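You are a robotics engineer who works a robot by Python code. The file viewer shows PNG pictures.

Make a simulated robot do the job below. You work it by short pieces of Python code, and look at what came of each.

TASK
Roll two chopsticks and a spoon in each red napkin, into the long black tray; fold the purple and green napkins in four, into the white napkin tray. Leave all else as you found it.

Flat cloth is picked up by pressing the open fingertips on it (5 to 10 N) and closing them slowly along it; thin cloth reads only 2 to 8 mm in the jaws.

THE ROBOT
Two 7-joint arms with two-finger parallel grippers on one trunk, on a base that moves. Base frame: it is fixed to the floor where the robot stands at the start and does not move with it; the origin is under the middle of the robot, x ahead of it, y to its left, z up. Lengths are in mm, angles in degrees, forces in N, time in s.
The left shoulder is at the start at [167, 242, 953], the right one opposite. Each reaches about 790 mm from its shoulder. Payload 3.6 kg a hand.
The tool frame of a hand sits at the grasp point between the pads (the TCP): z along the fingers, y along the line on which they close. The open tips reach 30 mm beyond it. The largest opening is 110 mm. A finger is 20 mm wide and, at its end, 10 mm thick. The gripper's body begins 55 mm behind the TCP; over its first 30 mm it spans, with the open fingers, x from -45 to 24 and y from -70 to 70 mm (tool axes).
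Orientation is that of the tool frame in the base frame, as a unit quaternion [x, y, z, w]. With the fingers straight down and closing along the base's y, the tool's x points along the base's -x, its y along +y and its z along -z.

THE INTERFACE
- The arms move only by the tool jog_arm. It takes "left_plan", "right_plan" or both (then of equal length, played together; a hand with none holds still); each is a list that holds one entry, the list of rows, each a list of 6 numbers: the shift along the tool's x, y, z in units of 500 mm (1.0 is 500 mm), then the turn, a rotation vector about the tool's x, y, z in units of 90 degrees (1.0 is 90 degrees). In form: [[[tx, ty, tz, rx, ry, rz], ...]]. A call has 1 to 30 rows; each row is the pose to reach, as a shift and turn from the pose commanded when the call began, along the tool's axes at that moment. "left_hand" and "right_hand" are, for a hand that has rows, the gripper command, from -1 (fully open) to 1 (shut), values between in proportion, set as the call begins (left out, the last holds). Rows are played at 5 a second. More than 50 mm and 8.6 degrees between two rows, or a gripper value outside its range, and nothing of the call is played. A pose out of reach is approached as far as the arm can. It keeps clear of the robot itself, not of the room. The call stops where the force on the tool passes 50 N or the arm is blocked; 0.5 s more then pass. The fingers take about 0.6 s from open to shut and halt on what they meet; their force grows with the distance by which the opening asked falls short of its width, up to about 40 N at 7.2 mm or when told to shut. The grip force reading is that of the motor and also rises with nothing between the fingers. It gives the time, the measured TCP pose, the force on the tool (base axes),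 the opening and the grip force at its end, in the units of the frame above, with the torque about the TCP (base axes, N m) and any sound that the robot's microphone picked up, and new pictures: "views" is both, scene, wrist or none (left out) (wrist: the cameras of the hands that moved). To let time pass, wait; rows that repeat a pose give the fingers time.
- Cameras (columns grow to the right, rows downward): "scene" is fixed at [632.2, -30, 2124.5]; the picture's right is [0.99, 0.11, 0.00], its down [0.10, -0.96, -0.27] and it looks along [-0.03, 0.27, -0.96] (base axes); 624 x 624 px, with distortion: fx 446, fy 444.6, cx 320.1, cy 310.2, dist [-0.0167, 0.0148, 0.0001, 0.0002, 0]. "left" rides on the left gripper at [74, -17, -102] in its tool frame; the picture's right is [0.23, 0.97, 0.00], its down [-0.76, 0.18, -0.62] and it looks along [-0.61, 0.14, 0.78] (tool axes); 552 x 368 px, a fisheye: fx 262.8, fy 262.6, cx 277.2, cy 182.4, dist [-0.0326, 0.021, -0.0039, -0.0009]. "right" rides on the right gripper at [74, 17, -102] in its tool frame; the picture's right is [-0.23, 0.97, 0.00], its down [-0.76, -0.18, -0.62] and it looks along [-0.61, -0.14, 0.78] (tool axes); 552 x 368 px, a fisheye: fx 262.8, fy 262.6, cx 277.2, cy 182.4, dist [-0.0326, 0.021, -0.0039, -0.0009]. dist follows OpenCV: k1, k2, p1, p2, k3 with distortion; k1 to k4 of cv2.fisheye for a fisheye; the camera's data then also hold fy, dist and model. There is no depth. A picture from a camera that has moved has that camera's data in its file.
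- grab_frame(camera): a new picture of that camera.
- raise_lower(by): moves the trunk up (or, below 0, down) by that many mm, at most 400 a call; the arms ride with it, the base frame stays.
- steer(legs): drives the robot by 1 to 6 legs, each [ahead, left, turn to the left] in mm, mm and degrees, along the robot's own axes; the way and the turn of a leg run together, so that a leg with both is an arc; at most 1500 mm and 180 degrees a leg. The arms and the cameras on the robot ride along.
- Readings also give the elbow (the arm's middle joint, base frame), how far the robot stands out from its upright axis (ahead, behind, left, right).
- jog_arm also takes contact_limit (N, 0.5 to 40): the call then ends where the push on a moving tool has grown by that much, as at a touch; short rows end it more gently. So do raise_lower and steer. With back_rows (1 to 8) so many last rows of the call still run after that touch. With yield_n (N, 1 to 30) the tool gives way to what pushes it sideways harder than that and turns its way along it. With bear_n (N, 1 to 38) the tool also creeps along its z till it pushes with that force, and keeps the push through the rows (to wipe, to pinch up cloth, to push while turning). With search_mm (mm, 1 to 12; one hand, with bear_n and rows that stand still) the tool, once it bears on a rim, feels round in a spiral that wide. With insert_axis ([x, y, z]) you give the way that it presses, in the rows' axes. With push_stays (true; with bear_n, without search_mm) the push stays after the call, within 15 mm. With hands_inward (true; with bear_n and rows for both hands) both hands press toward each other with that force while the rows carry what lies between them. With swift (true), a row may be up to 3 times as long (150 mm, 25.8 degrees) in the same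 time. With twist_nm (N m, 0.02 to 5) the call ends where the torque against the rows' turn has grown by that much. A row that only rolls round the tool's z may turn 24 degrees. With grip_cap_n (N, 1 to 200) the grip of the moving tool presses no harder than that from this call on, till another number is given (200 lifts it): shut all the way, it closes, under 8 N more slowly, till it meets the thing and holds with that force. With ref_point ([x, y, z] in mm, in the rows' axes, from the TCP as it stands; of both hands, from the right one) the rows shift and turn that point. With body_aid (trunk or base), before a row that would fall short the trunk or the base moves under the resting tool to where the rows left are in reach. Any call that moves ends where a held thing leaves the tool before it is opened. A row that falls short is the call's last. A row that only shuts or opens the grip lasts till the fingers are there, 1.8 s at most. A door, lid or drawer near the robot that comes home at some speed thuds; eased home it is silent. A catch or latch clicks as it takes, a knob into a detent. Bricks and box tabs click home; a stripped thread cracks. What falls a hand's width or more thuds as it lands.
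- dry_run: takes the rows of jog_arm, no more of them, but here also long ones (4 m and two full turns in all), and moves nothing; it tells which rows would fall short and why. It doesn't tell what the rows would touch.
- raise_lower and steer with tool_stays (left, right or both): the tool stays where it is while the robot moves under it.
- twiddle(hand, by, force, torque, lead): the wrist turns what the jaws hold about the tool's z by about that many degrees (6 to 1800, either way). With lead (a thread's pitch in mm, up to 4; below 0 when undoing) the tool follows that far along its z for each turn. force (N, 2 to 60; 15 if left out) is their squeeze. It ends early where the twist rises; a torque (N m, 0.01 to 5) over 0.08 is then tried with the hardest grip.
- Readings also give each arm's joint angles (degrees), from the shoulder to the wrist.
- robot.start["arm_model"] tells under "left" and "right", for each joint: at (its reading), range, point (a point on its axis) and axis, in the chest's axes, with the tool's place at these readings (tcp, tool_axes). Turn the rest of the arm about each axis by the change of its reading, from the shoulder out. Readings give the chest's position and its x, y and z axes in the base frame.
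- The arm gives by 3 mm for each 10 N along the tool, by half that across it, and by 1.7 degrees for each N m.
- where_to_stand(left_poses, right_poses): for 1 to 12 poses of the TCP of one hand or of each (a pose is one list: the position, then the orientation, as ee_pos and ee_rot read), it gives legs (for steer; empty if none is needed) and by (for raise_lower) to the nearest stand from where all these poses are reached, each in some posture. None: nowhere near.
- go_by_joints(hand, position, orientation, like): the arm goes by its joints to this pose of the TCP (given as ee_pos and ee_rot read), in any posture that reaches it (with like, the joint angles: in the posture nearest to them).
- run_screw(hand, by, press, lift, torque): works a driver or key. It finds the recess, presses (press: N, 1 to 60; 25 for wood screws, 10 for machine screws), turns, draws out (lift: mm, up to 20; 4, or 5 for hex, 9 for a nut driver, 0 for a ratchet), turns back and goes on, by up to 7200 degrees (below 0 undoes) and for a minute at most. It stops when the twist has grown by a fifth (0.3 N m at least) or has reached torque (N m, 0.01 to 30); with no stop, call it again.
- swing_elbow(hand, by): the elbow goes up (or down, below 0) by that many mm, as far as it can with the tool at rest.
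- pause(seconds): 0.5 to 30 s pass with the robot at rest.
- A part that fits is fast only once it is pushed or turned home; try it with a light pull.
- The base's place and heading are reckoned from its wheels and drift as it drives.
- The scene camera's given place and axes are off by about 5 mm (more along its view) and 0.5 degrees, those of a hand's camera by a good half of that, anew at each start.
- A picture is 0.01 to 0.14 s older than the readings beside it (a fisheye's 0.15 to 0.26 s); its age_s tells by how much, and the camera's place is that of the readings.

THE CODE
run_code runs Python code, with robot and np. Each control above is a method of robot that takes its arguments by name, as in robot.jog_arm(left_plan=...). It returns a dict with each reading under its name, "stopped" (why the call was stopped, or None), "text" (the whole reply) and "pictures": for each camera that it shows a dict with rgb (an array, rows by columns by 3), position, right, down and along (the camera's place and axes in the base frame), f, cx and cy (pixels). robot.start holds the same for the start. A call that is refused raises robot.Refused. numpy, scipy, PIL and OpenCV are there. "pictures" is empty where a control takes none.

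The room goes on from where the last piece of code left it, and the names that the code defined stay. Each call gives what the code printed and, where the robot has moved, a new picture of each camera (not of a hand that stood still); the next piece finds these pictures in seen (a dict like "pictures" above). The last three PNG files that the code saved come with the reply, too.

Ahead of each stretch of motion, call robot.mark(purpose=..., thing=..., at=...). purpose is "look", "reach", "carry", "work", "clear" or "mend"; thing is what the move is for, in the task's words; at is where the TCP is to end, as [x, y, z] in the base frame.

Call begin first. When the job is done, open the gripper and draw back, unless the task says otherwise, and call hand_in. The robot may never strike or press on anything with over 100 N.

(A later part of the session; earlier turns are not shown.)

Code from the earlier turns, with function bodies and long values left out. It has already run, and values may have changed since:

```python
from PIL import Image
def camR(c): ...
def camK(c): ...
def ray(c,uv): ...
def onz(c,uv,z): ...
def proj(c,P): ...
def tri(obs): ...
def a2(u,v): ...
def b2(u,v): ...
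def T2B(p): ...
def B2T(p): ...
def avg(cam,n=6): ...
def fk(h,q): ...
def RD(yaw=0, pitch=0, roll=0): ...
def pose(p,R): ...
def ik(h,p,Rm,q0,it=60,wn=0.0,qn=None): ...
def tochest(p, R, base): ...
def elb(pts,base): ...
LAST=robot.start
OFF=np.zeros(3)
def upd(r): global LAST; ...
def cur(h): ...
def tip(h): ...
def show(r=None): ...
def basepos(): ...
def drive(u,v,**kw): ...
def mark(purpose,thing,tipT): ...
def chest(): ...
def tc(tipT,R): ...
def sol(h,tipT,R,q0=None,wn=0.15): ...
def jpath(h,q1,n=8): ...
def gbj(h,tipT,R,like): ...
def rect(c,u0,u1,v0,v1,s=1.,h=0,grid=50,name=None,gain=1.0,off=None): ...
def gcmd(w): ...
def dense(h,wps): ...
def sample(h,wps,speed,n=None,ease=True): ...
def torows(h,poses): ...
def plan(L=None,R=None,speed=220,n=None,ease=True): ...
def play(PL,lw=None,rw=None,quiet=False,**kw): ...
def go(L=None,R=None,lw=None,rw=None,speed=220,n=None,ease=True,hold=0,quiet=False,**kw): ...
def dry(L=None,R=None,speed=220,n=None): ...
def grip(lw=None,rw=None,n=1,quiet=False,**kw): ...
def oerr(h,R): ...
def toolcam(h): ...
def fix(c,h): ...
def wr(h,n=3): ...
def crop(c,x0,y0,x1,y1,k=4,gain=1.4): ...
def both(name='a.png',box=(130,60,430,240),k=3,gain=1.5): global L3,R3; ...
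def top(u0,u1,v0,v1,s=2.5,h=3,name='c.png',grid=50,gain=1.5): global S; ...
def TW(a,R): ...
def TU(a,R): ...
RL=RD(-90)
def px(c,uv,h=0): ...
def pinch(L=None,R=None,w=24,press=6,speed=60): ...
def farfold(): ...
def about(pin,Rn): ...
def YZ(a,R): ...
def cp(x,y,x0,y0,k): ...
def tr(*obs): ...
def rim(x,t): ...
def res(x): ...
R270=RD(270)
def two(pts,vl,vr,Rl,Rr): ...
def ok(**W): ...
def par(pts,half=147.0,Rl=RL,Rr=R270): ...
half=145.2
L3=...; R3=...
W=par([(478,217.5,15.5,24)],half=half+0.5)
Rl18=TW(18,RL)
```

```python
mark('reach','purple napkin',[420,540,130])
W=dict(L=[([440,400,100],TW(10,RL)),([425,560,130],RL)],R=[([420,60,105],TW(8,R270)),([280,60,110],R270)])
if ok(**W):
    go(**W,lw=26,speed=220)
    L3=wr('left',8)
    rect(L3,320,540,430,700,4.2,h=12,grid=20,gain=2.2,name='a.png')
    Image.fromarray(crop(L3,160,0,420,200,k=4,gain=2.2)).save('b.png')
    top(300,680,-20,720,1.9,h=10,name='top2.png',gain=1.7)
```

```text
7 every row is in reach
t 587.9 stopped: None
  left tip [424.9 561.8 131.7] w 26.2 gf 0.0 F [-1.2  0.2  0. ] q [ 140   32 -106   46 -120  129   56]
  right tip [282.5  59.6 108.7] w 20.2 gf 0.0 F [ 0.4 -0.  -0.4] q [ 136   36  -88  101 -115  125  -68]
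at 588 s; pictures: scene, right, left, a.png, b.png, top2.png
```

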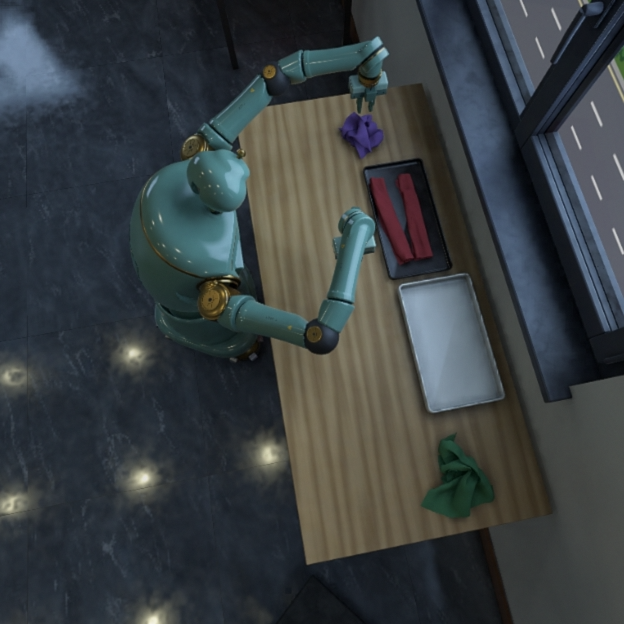

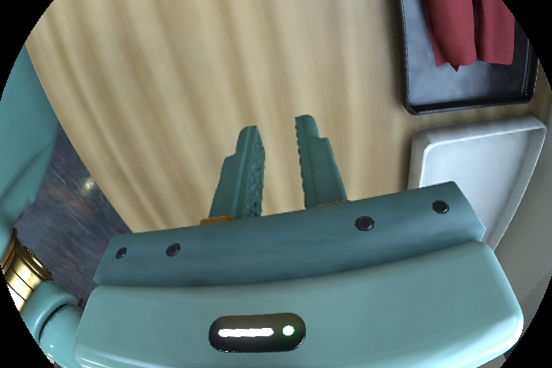

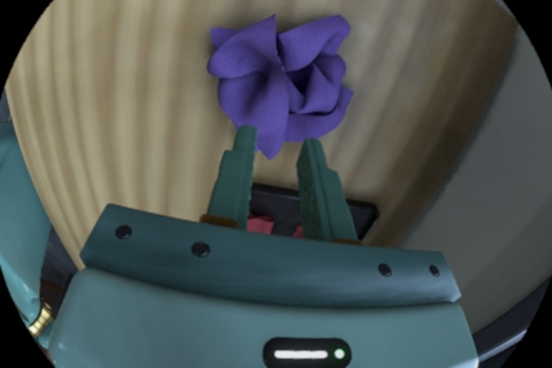

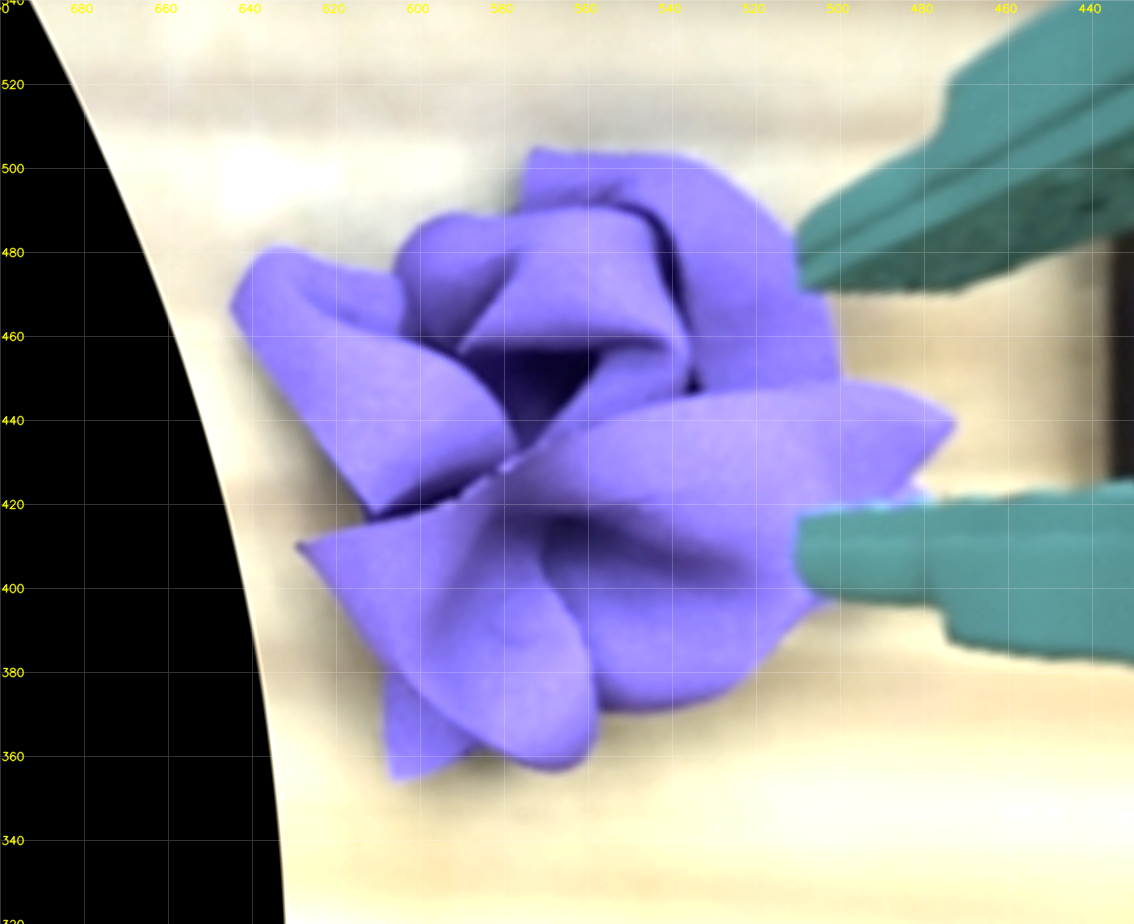

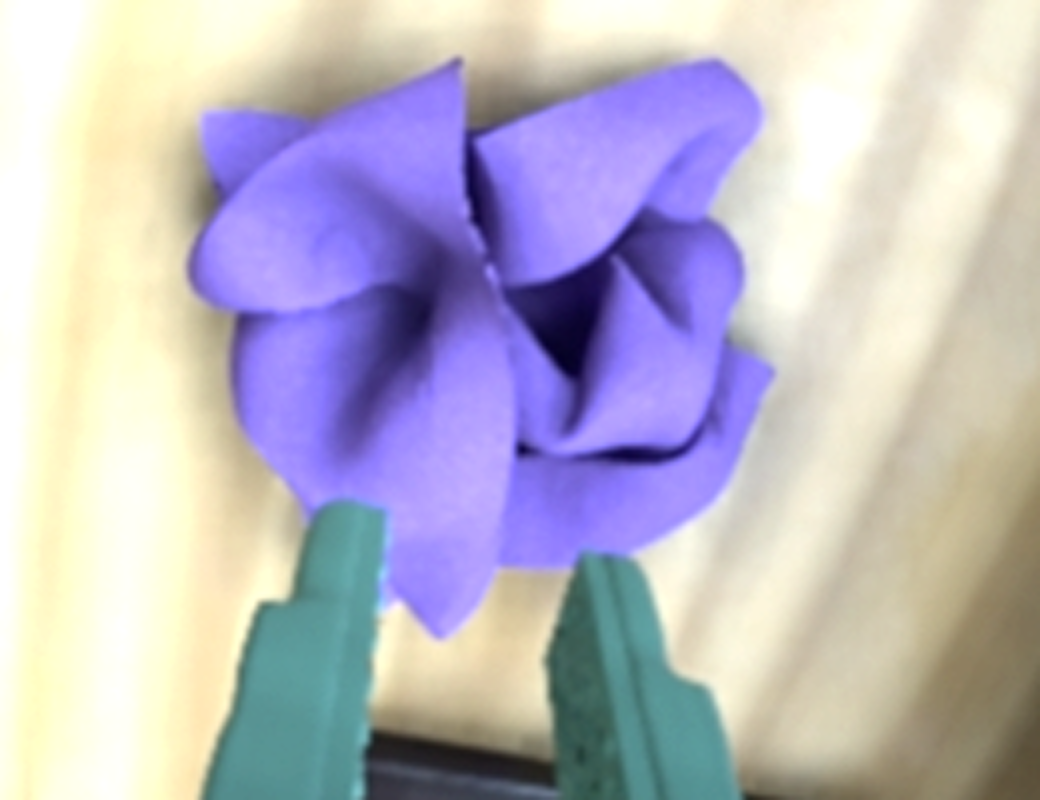

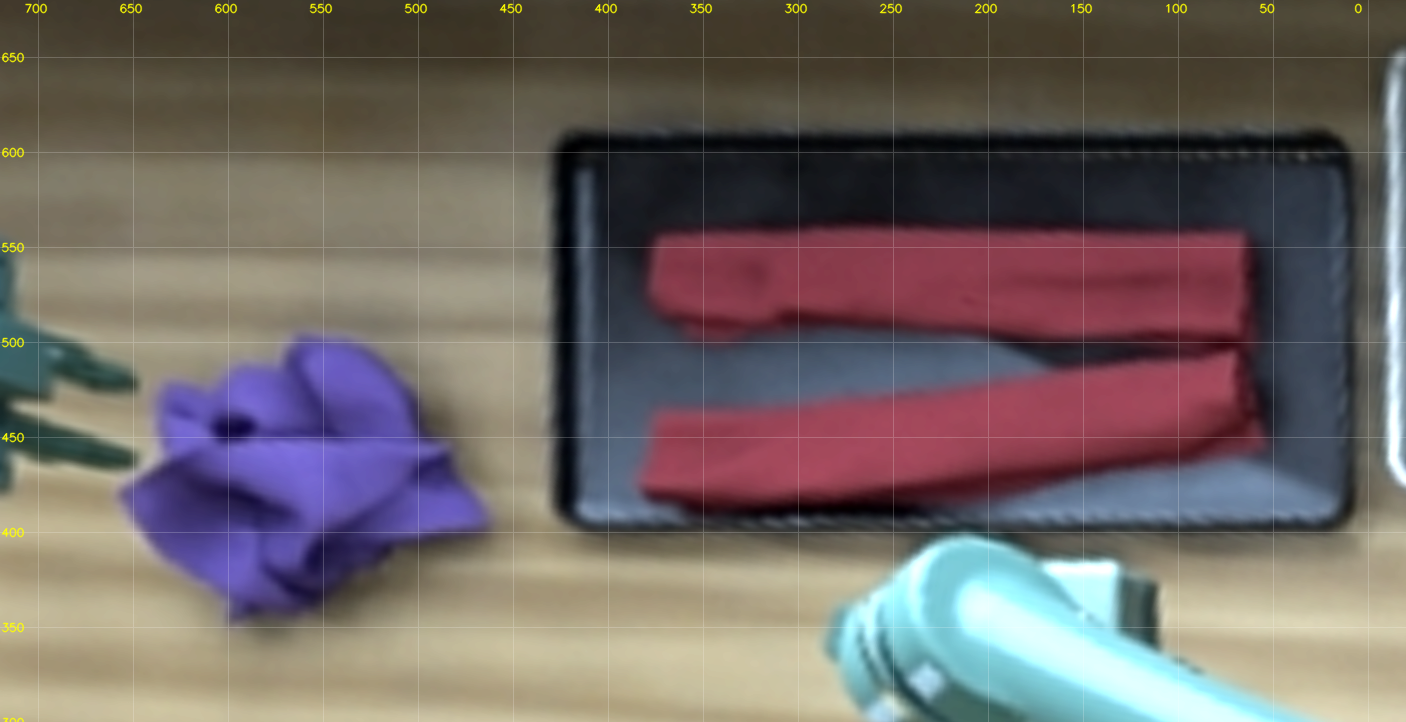

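```python
mark('reach','purple napkin',[362,600,2])
La=L3
go(L=[([335,585,75],RL)],speed=160)
L3=wr('left',8)
rect(L3,320,480,520,680,6,h=3,grid=10,gain=1.9,name='a.png')
Image.fromarray(crop(L3,230,0,450,200,k=5,gain=1.9)).save('b.png')
```

```text
t 589.2 stopped: None
  left tip [333.6 585.2  74.3] w 26.2 gf 0.0 F [-0.2  0.4  0.6] q [ 138   56 -100   87 -121  124   77]
  right tip [282.6  59.8 108.7] w 20.2 gf 0.1 F [-0.2 -0.2 -0.8] q [ 136   36  -88  101 -115  125  -68]
at 589 s; pictures: scene, left, a.png, b.png
```

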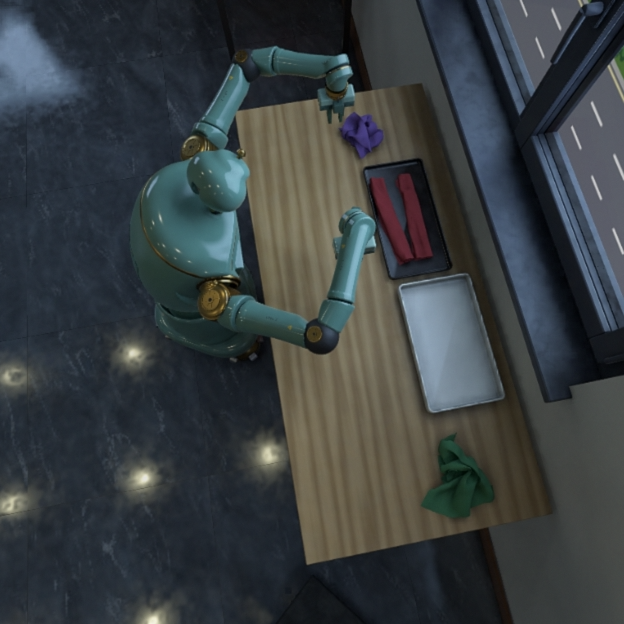

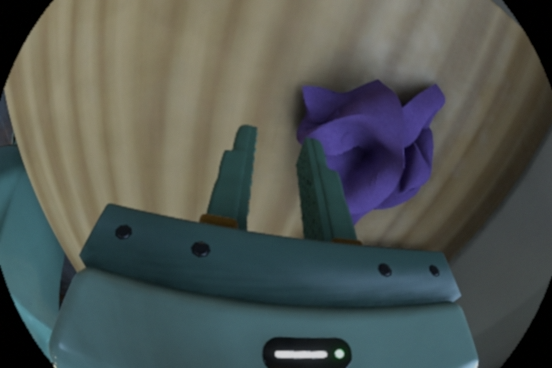

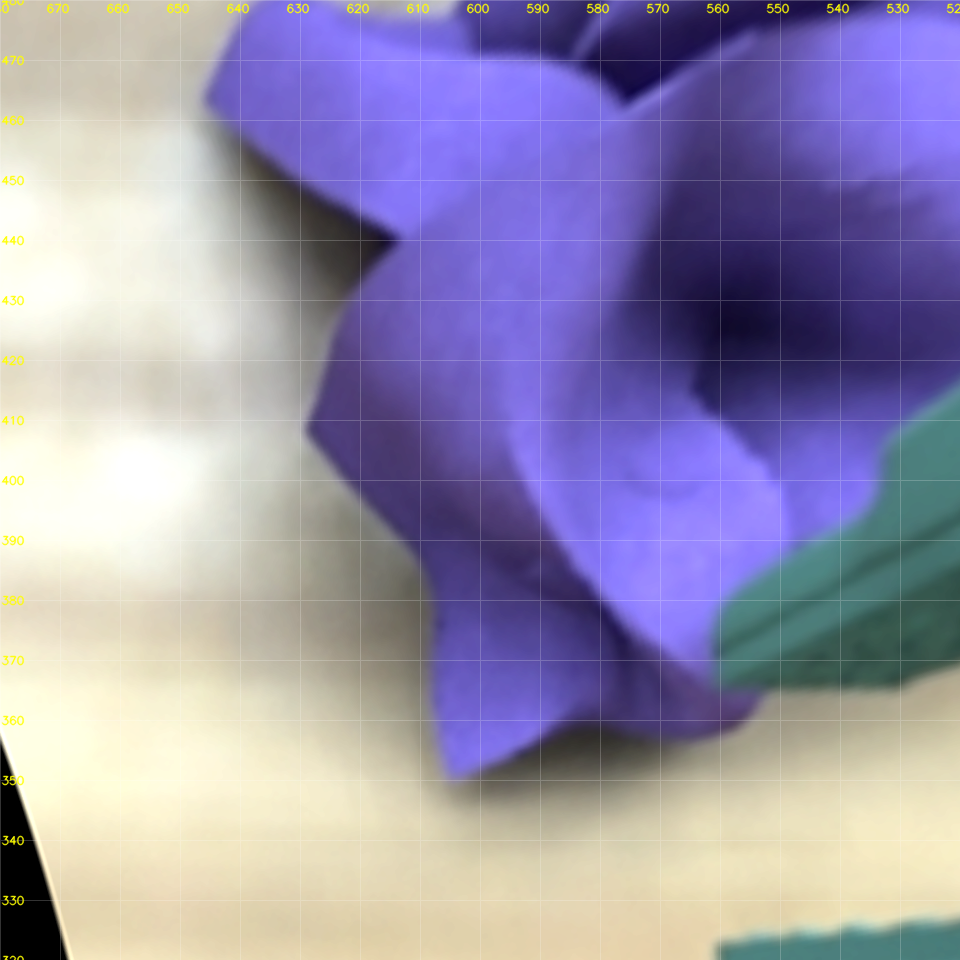

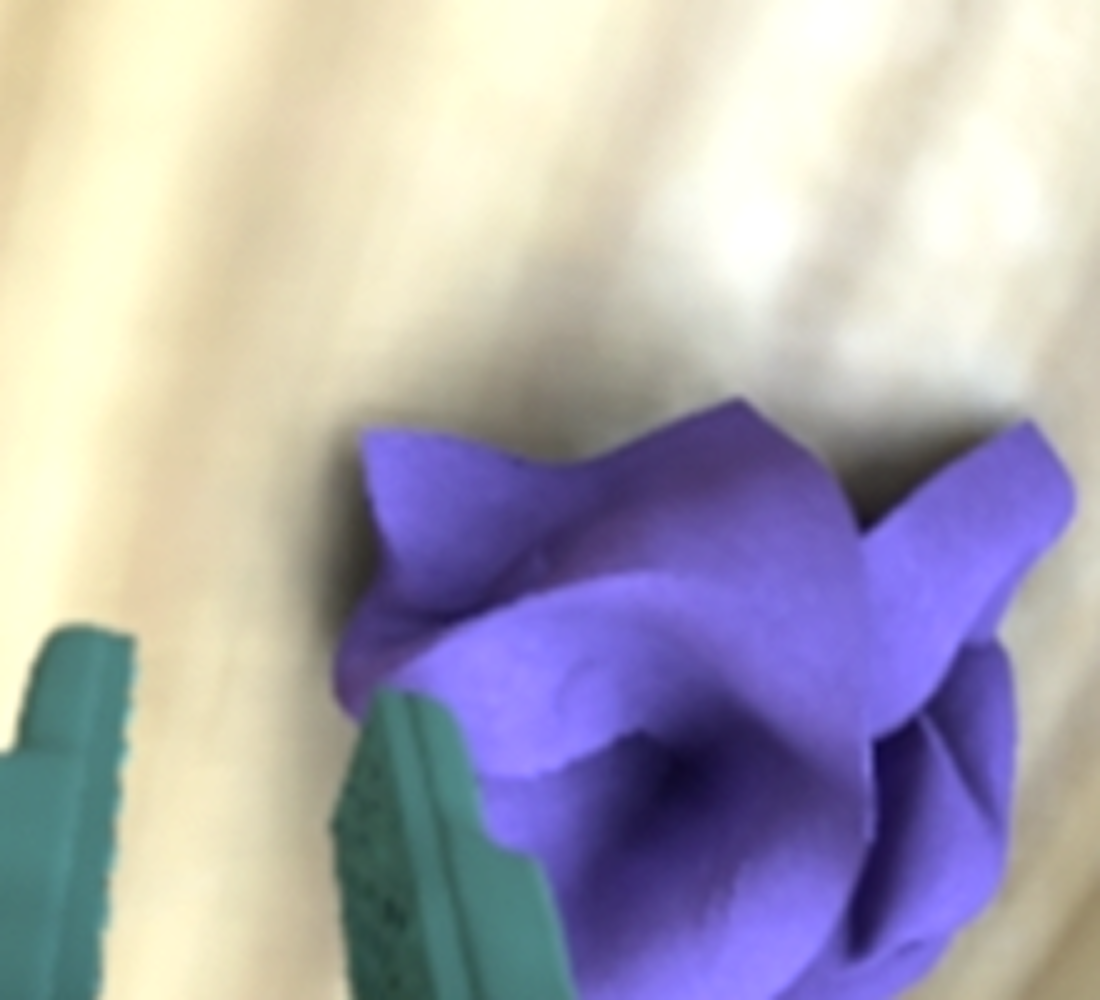

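```python
S=avg('scene',16)
a=crop(S,332,105,392,165,k=12,gain=1.7)
b=crop(La,240,80,360,170,k=8,gain=2.0)
Image.fromarray(a).save('a.png');Image.fromarray(b).save('b.png')
Image.fromarray(crop(L3,310,130,450,240,k=7,gain=2.0)).save('c.png')
```

```text
at 589 s; pictures: a.png, b.png, c.png
```

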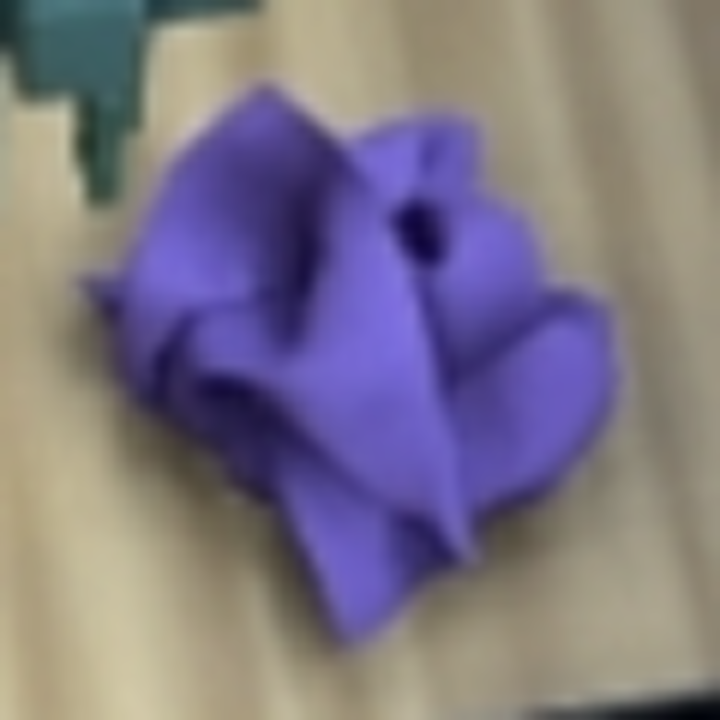

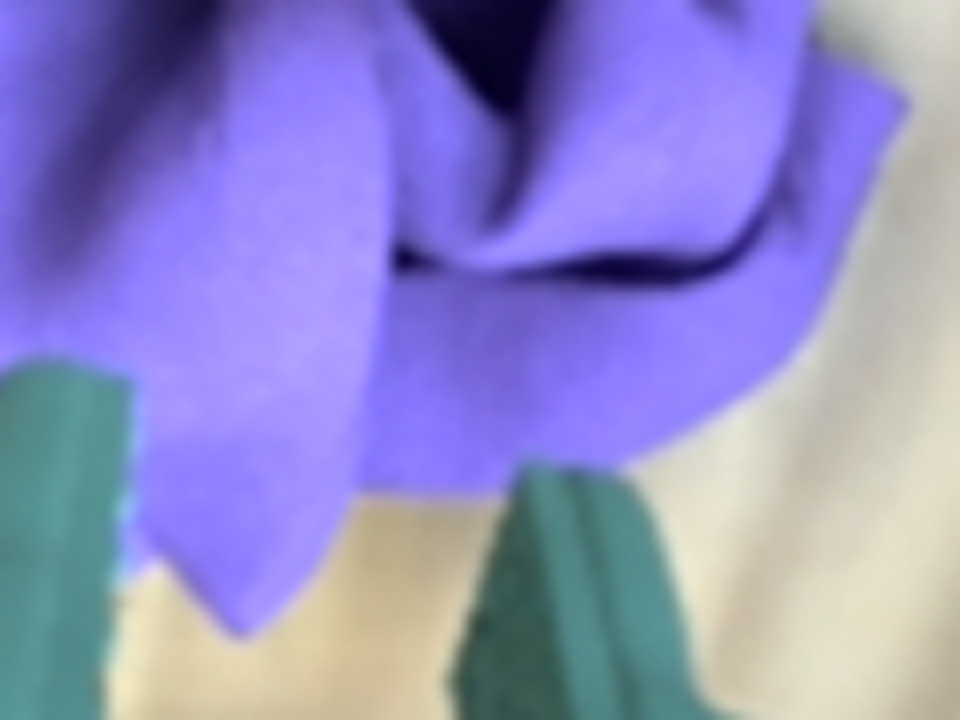

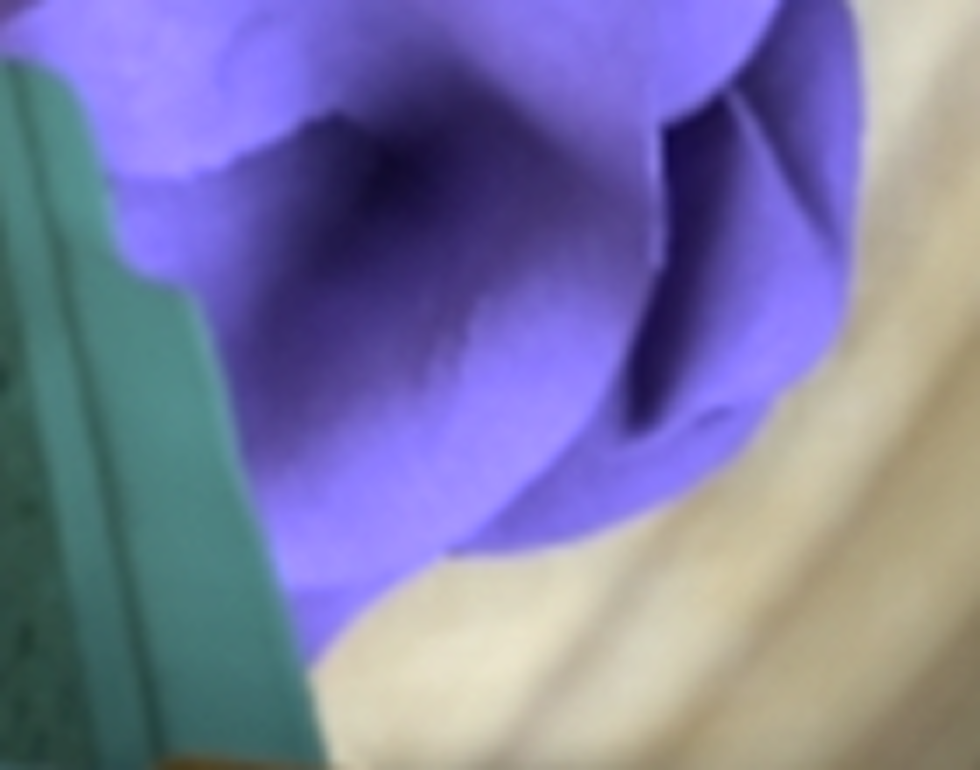

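```python
def tr2(*obs):
    # rays in the table frame, wrist cameras with their odometry correction
    A=np.zeros((3,3));b=np.zeros(3);Ls=[]
    for c,uv in obs:
        p0=px(c,uv,0);p1=px(c,uv,60)
        if c['model']=='fisheye' and 'off' not in c: p0=p0+OFF;p1=p1+OFF
        d=(p1-p0)/np.linalg.norm(p1-p0);M=np.eye(3)-np.outer(d,d);A+=M;b+=M@p0;Ls.append((p0,M))
    P=np.linalg.solve(A,b);return np.round(P,1),[round(float(np.linalg.norm(M@(P-p0))),1) for p0,M in Ls]
print('off' in La, La.get('off'))
print('T2',tr2((La,(275,15)),(S,(353.8,111.4))), tr2((La,(275,15)),(L3,(377.2,79.2))))
print('T3',tr2((La,(269.9,159.6)),(S,(370.9,151.7))))
print('T1',tr2((La,cp(201,112,160,0,4)),(L3,cp(360,432,230,0,5)),(S,cp(78,280,332,105,12))))
print('T4',tr2((La,cp(775,372,160,0,4)),(S,cp(590,292,332,105,12))))
print('T5',px(S,cp(350,650,332,105,12),5))
for n,p in dict(T2=tr2((La,(275,15)),(S,(353.8,111.4)))[0]).items():
    print(n,proj(L3,T2B(np.array([p])-OFF)))
```

```text
True [-1. -5.  0.]
T2 (array([411.8, 629.7,  45.1]), [0.8, 0.8]) (array([410.8, 628.2,  -3.2]), [0.3, 0.3])
T3 (array([441.1, 476.5,  18.8]), [1.9, 1.9])
T1 (array([351.8, 605.1,   2.6]), [0.6, 1.8, 1.7])
T4 (array([503.7, 571.6,   6.6]), [3.1, 3.1])
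T5 [405.8 464.6   5. ]
T2 [402.5  97.6]
at 589 s; pictures: none, as the robot has not moved
```

```python
mark('reach','purple napkin',[438,488,12])
go(L=[([390,520,105],RL),([434,470,72],RL)],lw=36,speed=170)
L3=wr('left',8)
Image.fromarray(crop(L3,170,0,400,190,k=5,gain=1.9)).save('b.png')
for p in([441,477,19],[406,465,4]): print((proj(L3,T2B(np.array([p])-OFF))-[170,0])*5)
```

```text
t 590.8 stopped: None
  left tip [433.6 467.8  72.3] w 36.1 gf 0.1 F [ 0.2 -0.6  0.1] q [ 131   28  -98   56 -120  121   76]
  right tip [282.7  59.7 108.6] w 20.2 gf 0.2 F [ 0.1 -0.   0.2] q [ 136   36  -88  101 -115  125  -68]
[581.6 510.9]
[347.  503.1]
at 591 s; pictures: scene, left, b.png
```

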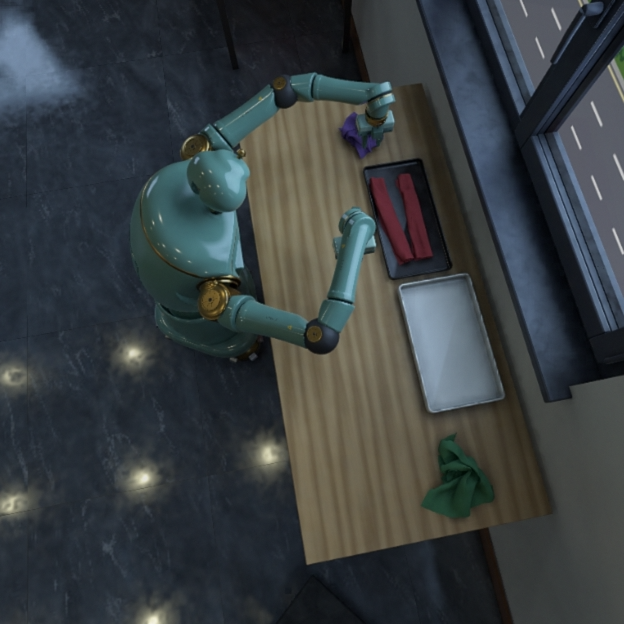

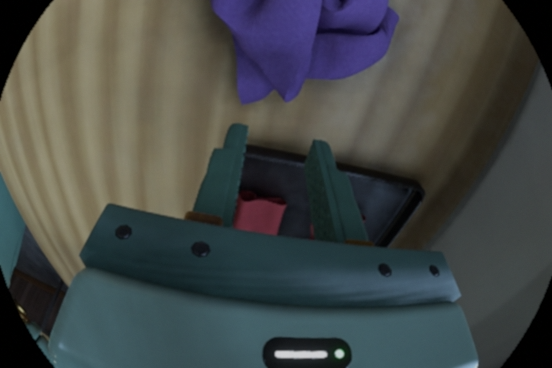

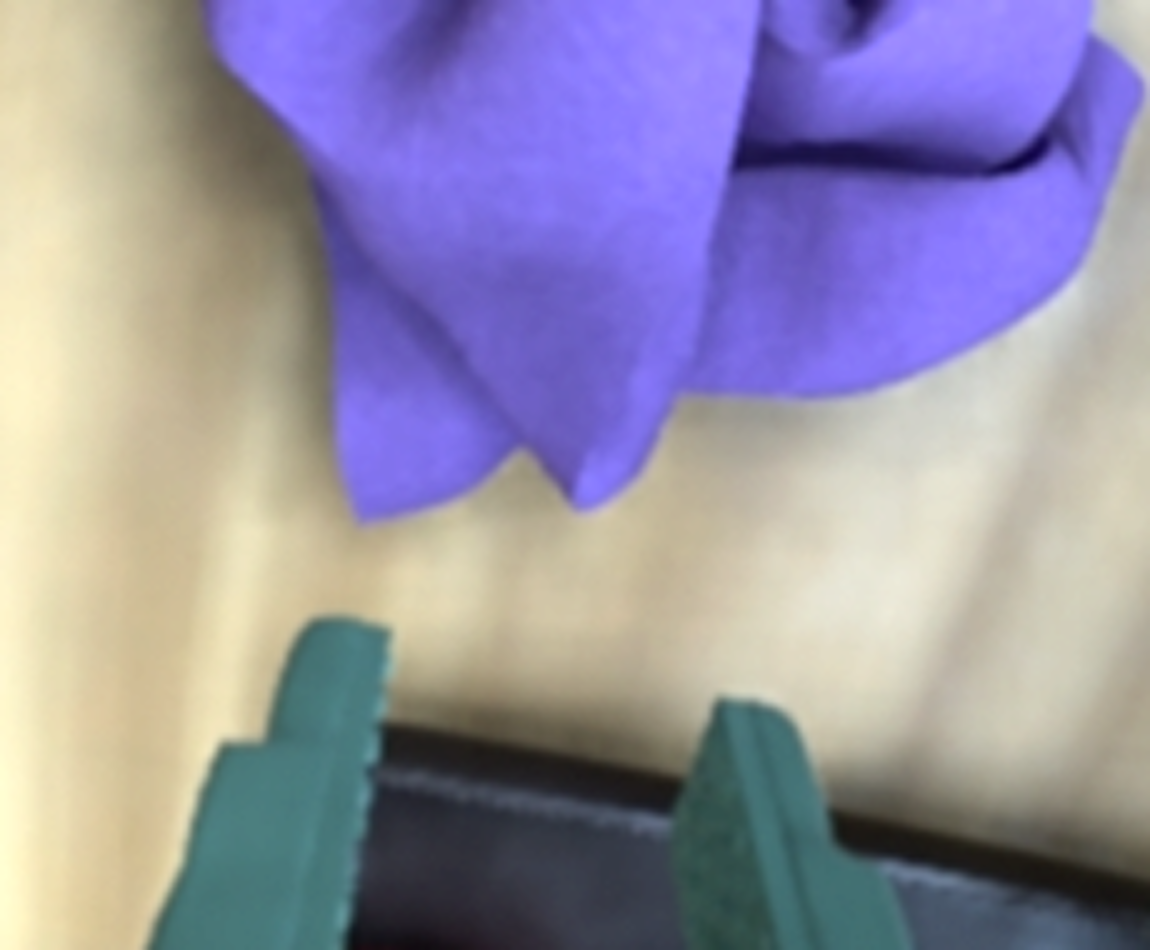

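```python
rect(L3,370,480,440,550,8,h=2,grid=10,gain=1.9,name='a.png');None
```

```text
at 591 s; pictures: a.png
```

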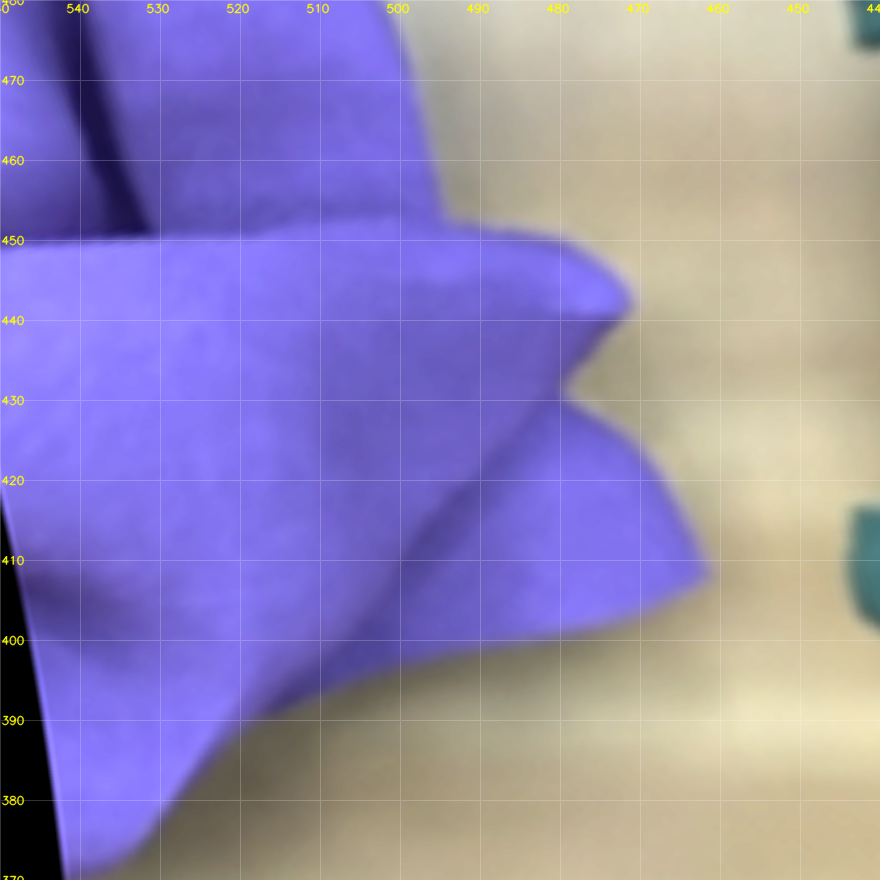

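```python
mark('reach','purple napkin',[409,474,1])
go(L=[([412,473,35],RL),([409.5,474,16],RL)],lw=23,speed=100,quiet=True)
pinch(L=([409.5,474,3],RL),w=23)
mark('work','purple napkin',[250,450,330])
W=dict(L=[([390,470,70],RL),([300,460,220],TW(15,RL)),([255,450,345],TW(35,RL))])
if LAST['left_width']>1 and ok(**W):
    go(**W,lw=0,grip_cap_n=25,speed=170,hold=2)
L3=wr('left',4);R3=wr('right',3)
Image.fromarray(crop(L3,100,0,450,240,k=3,gain=1.8)).save('b.png')
S=avg('scene',6);Image.fromarray(crop(S,260,60,400,220,k=6,gain=1.6)).save('a.png')
```

```text
t 595.8 stopped: None
  left tip [408.5 471.6   1. ] w 0.2 gf 24.5 F [ 0.4 -1.1  6.7] q [ 123   36  -95   72 -121  113   89]
  right tip [282.1  59.4 108.9] w 20.2 gf 0.0 F [0.  0.  0.5] q [ 136   36  -88  101 -115  125  -68]
at 596 s; pictures: scene, left, b.png, a.png
```

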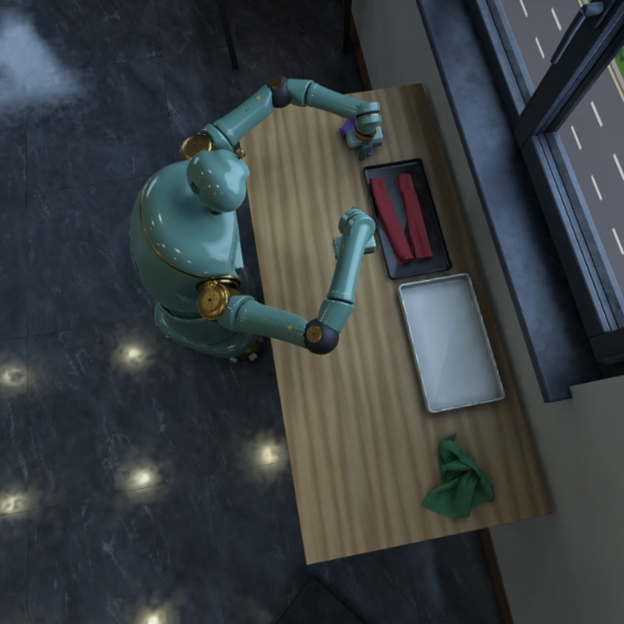

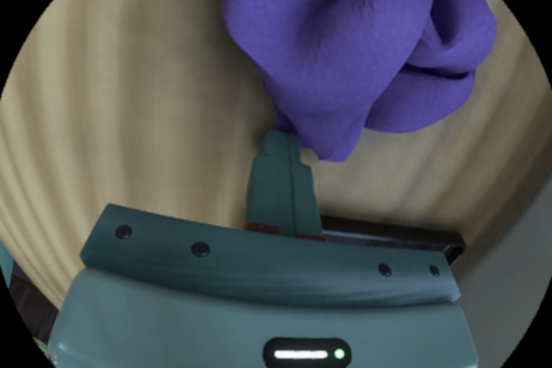

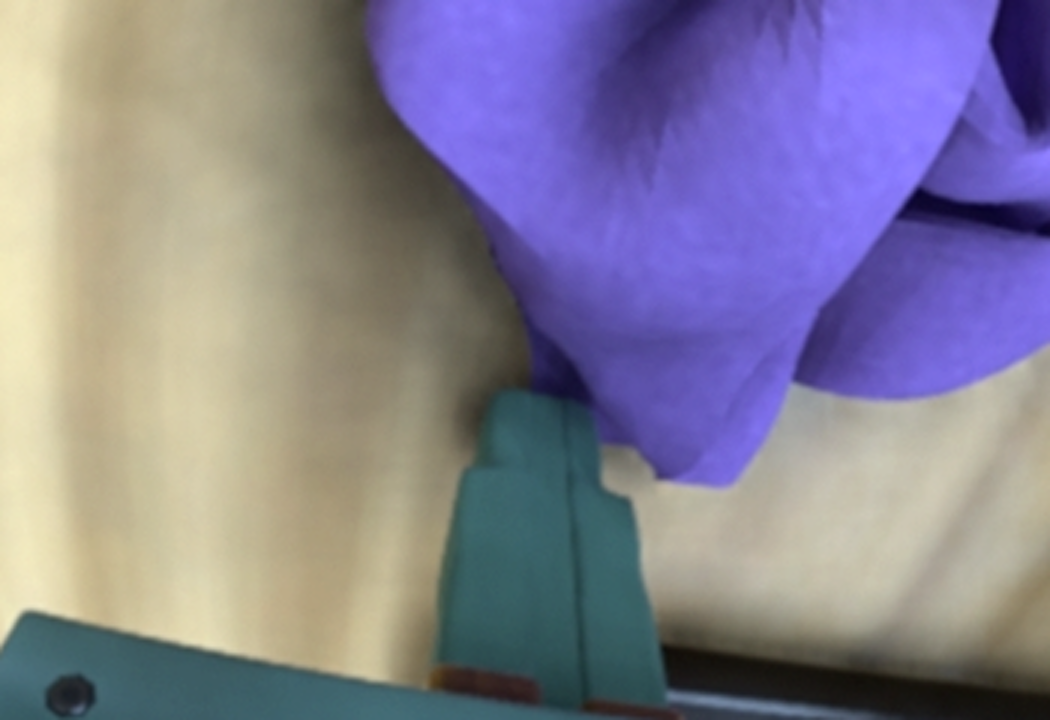

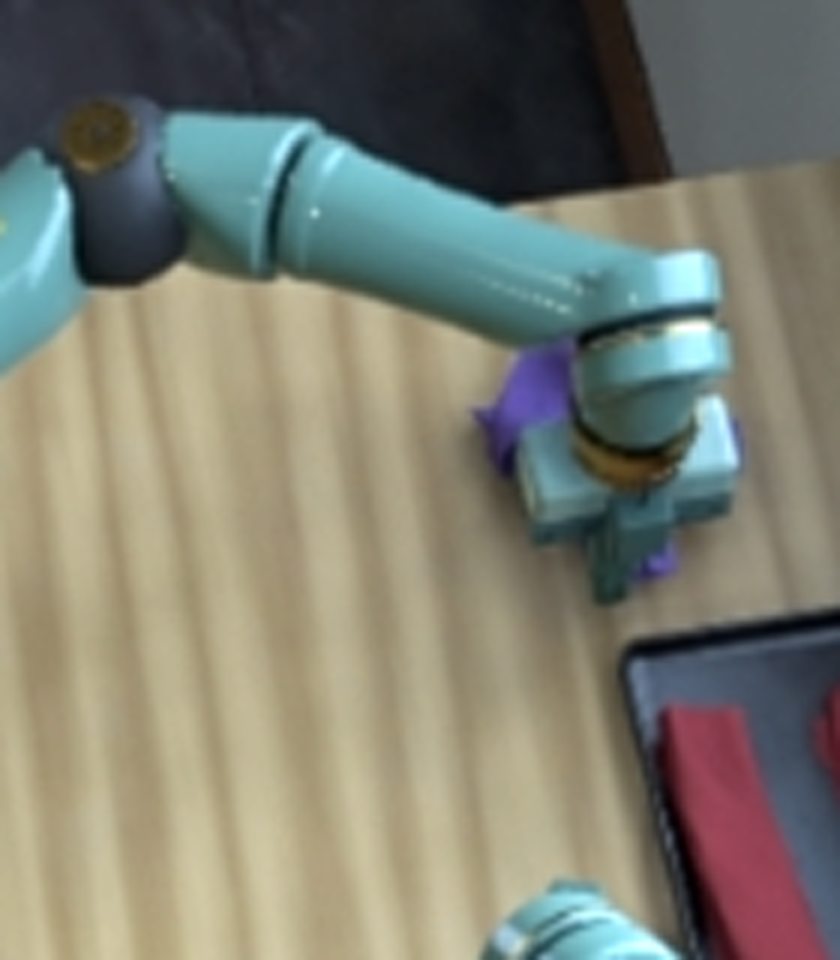

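```python
go(L=[([404,470,25],RL)],speed=60)
L3=wr('left',6)
Image.fromarray(crop(L3,190,30,390,200,k=5,gain=2.0)).save('b.png')
rect(L3,370,480,440,550,8,h=2,grid=10,gain=1.9,name='a.png');None
```

```text
t 597.1 stopped: None
  left tip [404.3 472.4  21.8] w 0.2 gf 24.6 F [-0.3 -0.7  0.8] q [ 126   36  -95   73 -120  115   88]
  right tip [282.6  59.6 108.7] w 20.2 gf 0.0 F [-0.4 -0.2  0.6] q [ 136   36  -88  101 -115  125  -68]
at 597 s; pictures: scene, left, b.png, a.png
```

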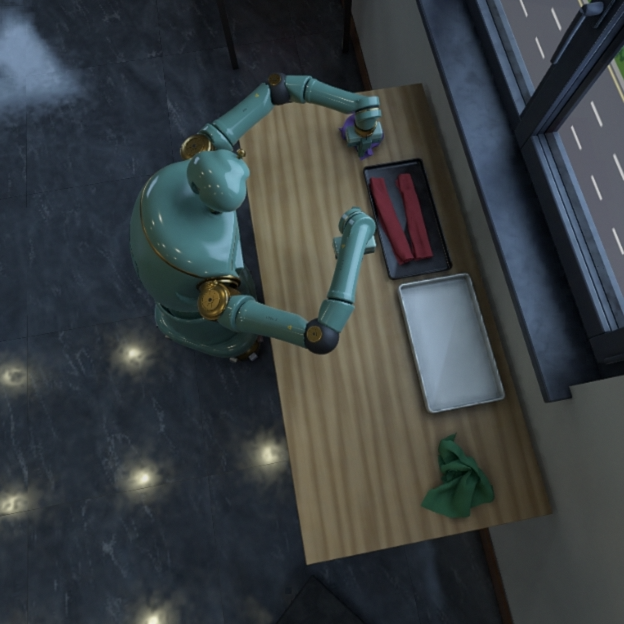

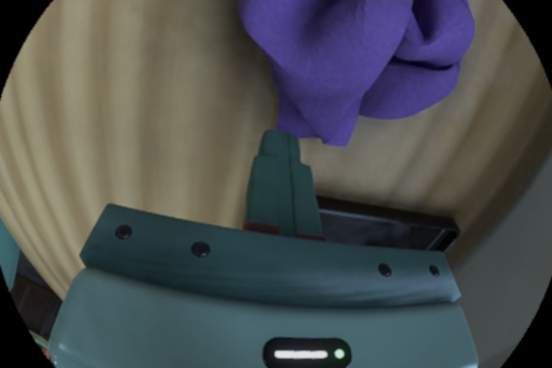

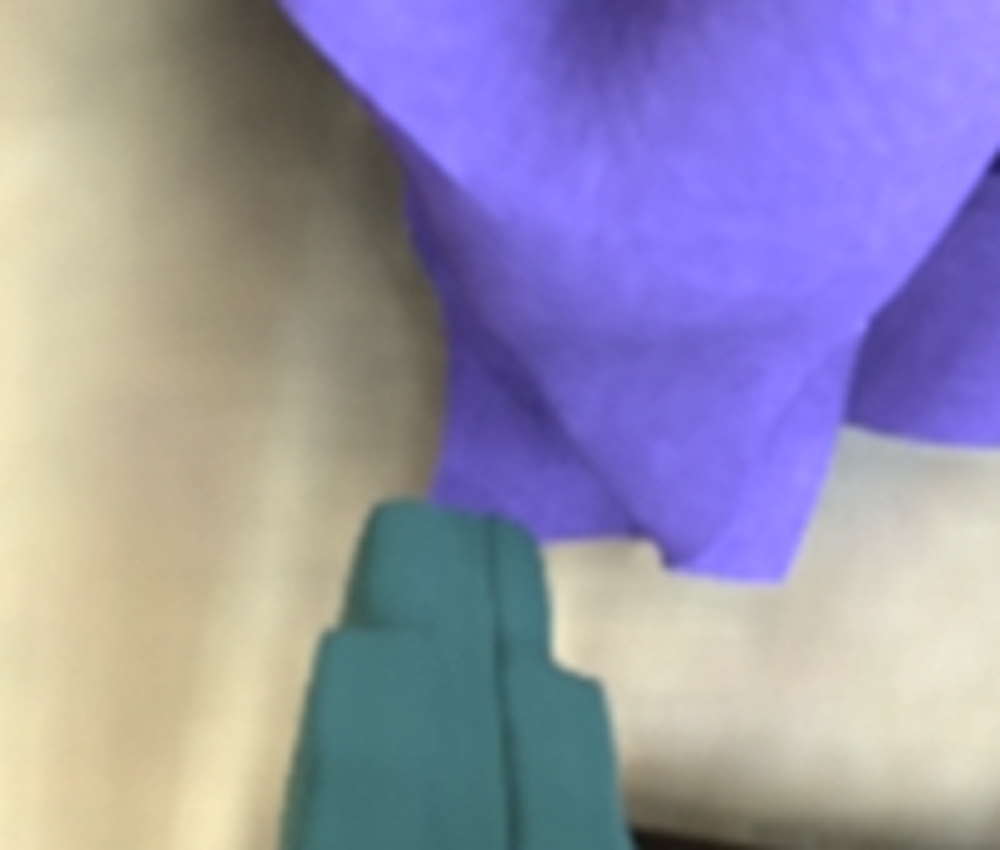

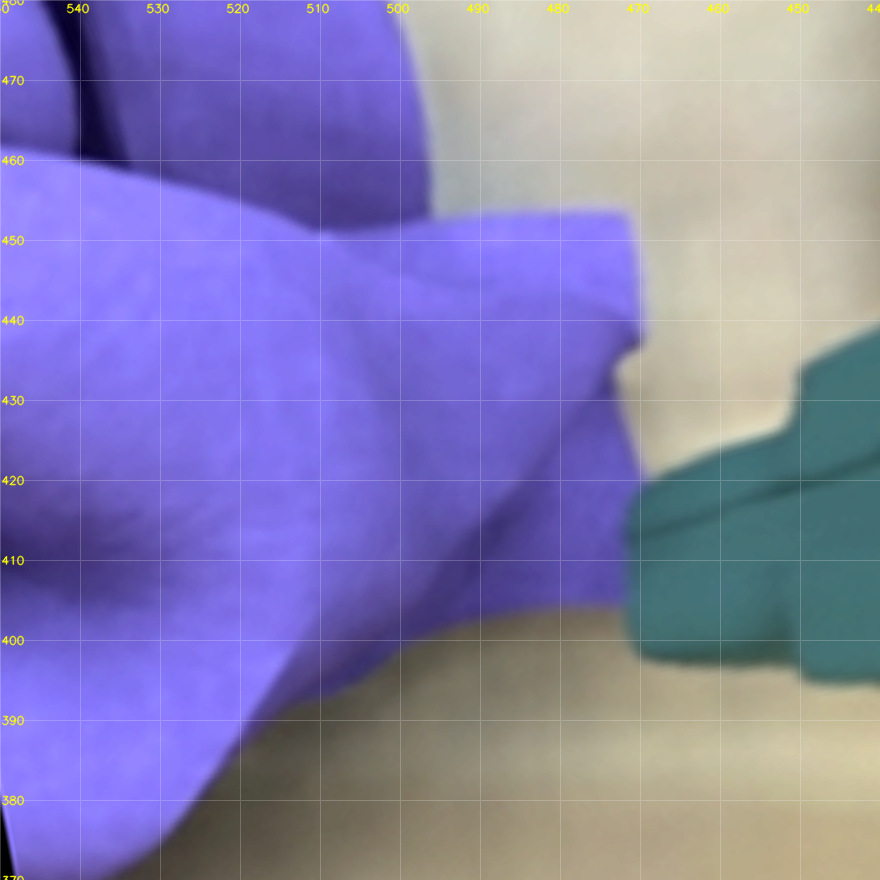

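```python
mark('mend','purple napkin',[445,484,5])
go(L=[([420,474,45],RL),([445,482,42],RL)],lw=28,speed=80,hold=1,quiet=True)
Lb=wr('left',6)
print(tr2((L3,cp(785,582,190,30,5)),(S,(371,151))))
Image.fromarray(crop(Lb,190,30,390,200,k=5,gain=2.0)).save('b.png')
rect(Lb,370,480,440,550,8,h=12,grid=10,gain=1.9,name='a.png');None
```

```text
(array([445.4, 480. ,  18.2]), [1.3, 1.3])
at 599 s; pictures: scene, left, b.png, a.png
```

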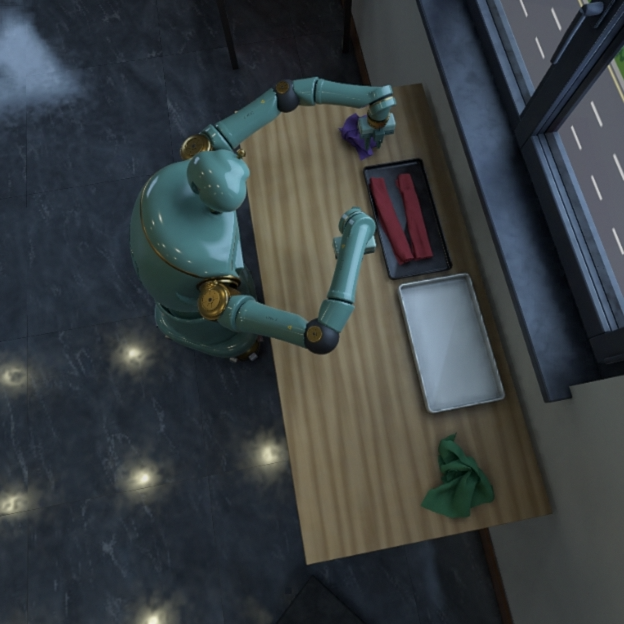

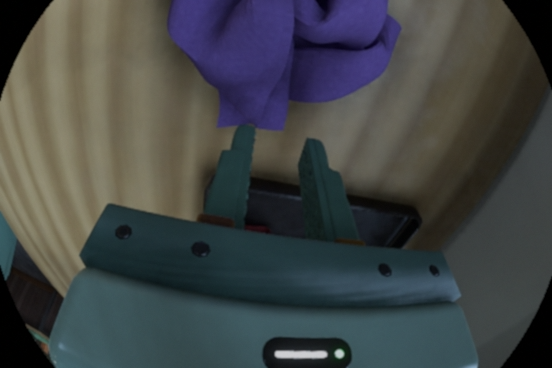

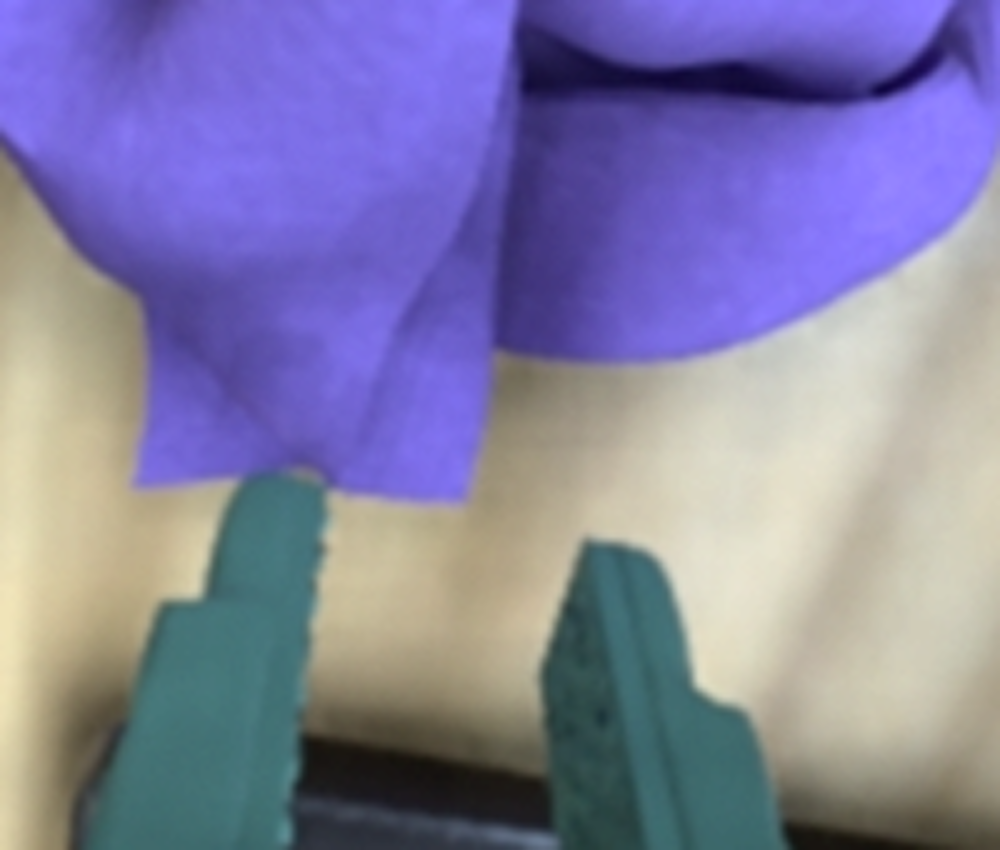

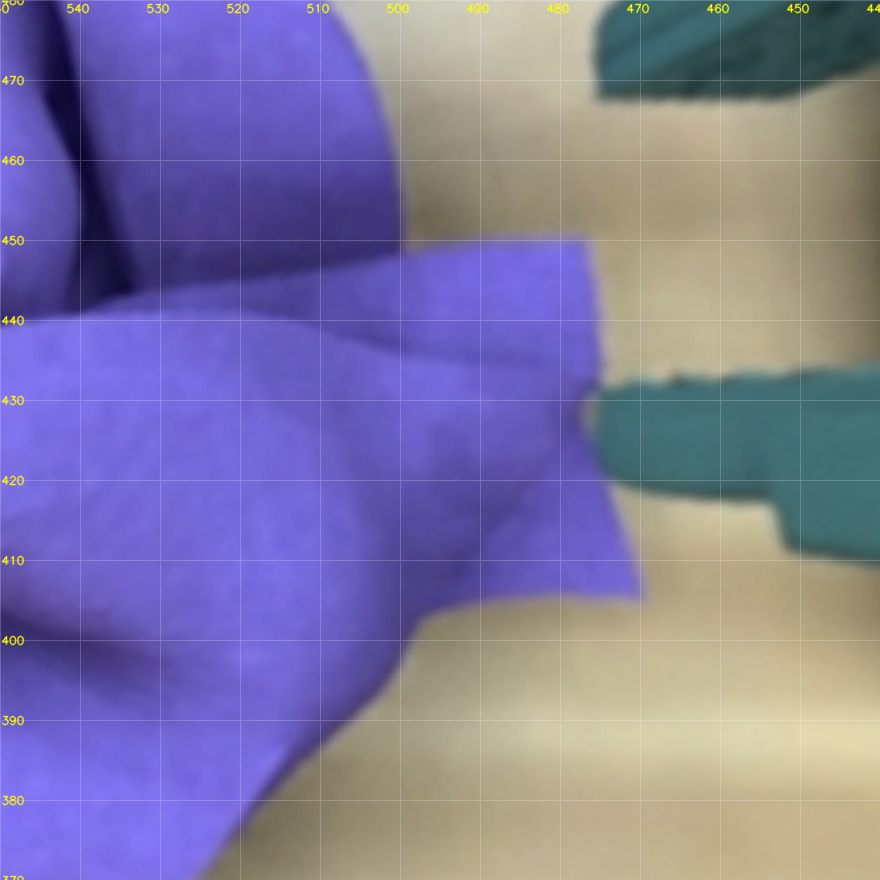

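```python
go(L=[([436,487,26],RL)],lw=20,speed=70,quiet=True)
pinch(L=([436,487,3],RL),w=20)
mark('work','purple napkin',[255,450,345])
W=dict(L=[([420,485,70],RL),([310,465,220],TW(15,RL)),([255,450,345],TW(35,RL))])
if LAST['left_width']>0.6 and ok(**W):
    go(**W,lw=0,grip_cap_n=25,speed=170,hold=2)
L3=wr('left',4);R3=wr('right',3)
Image.fromarray(crop(L3,100,0,450,240,k=3,gain=1.8)).save('b.png')
S=avg('scene',6);Image.fromarray(crop(S,260,60,400,220,k=6,gain=1.6)).save('a.png')
```

```text
t 608.0 stopped: None
  left tip [436.2 487.5   3. ] w 0.1 gf 1.3 F [-0.5 -0.7  6.1] q [ 123   31  -96   59 -120  113   81]
  right tip [282.   59.4 109. ] w 20.2 gf 0.0 F [-0.   0.5 -0.5] q [ 136   36  -88  101 -115  125  -68]
at 608 s; pictures: scene, left, b.png, a.png
```

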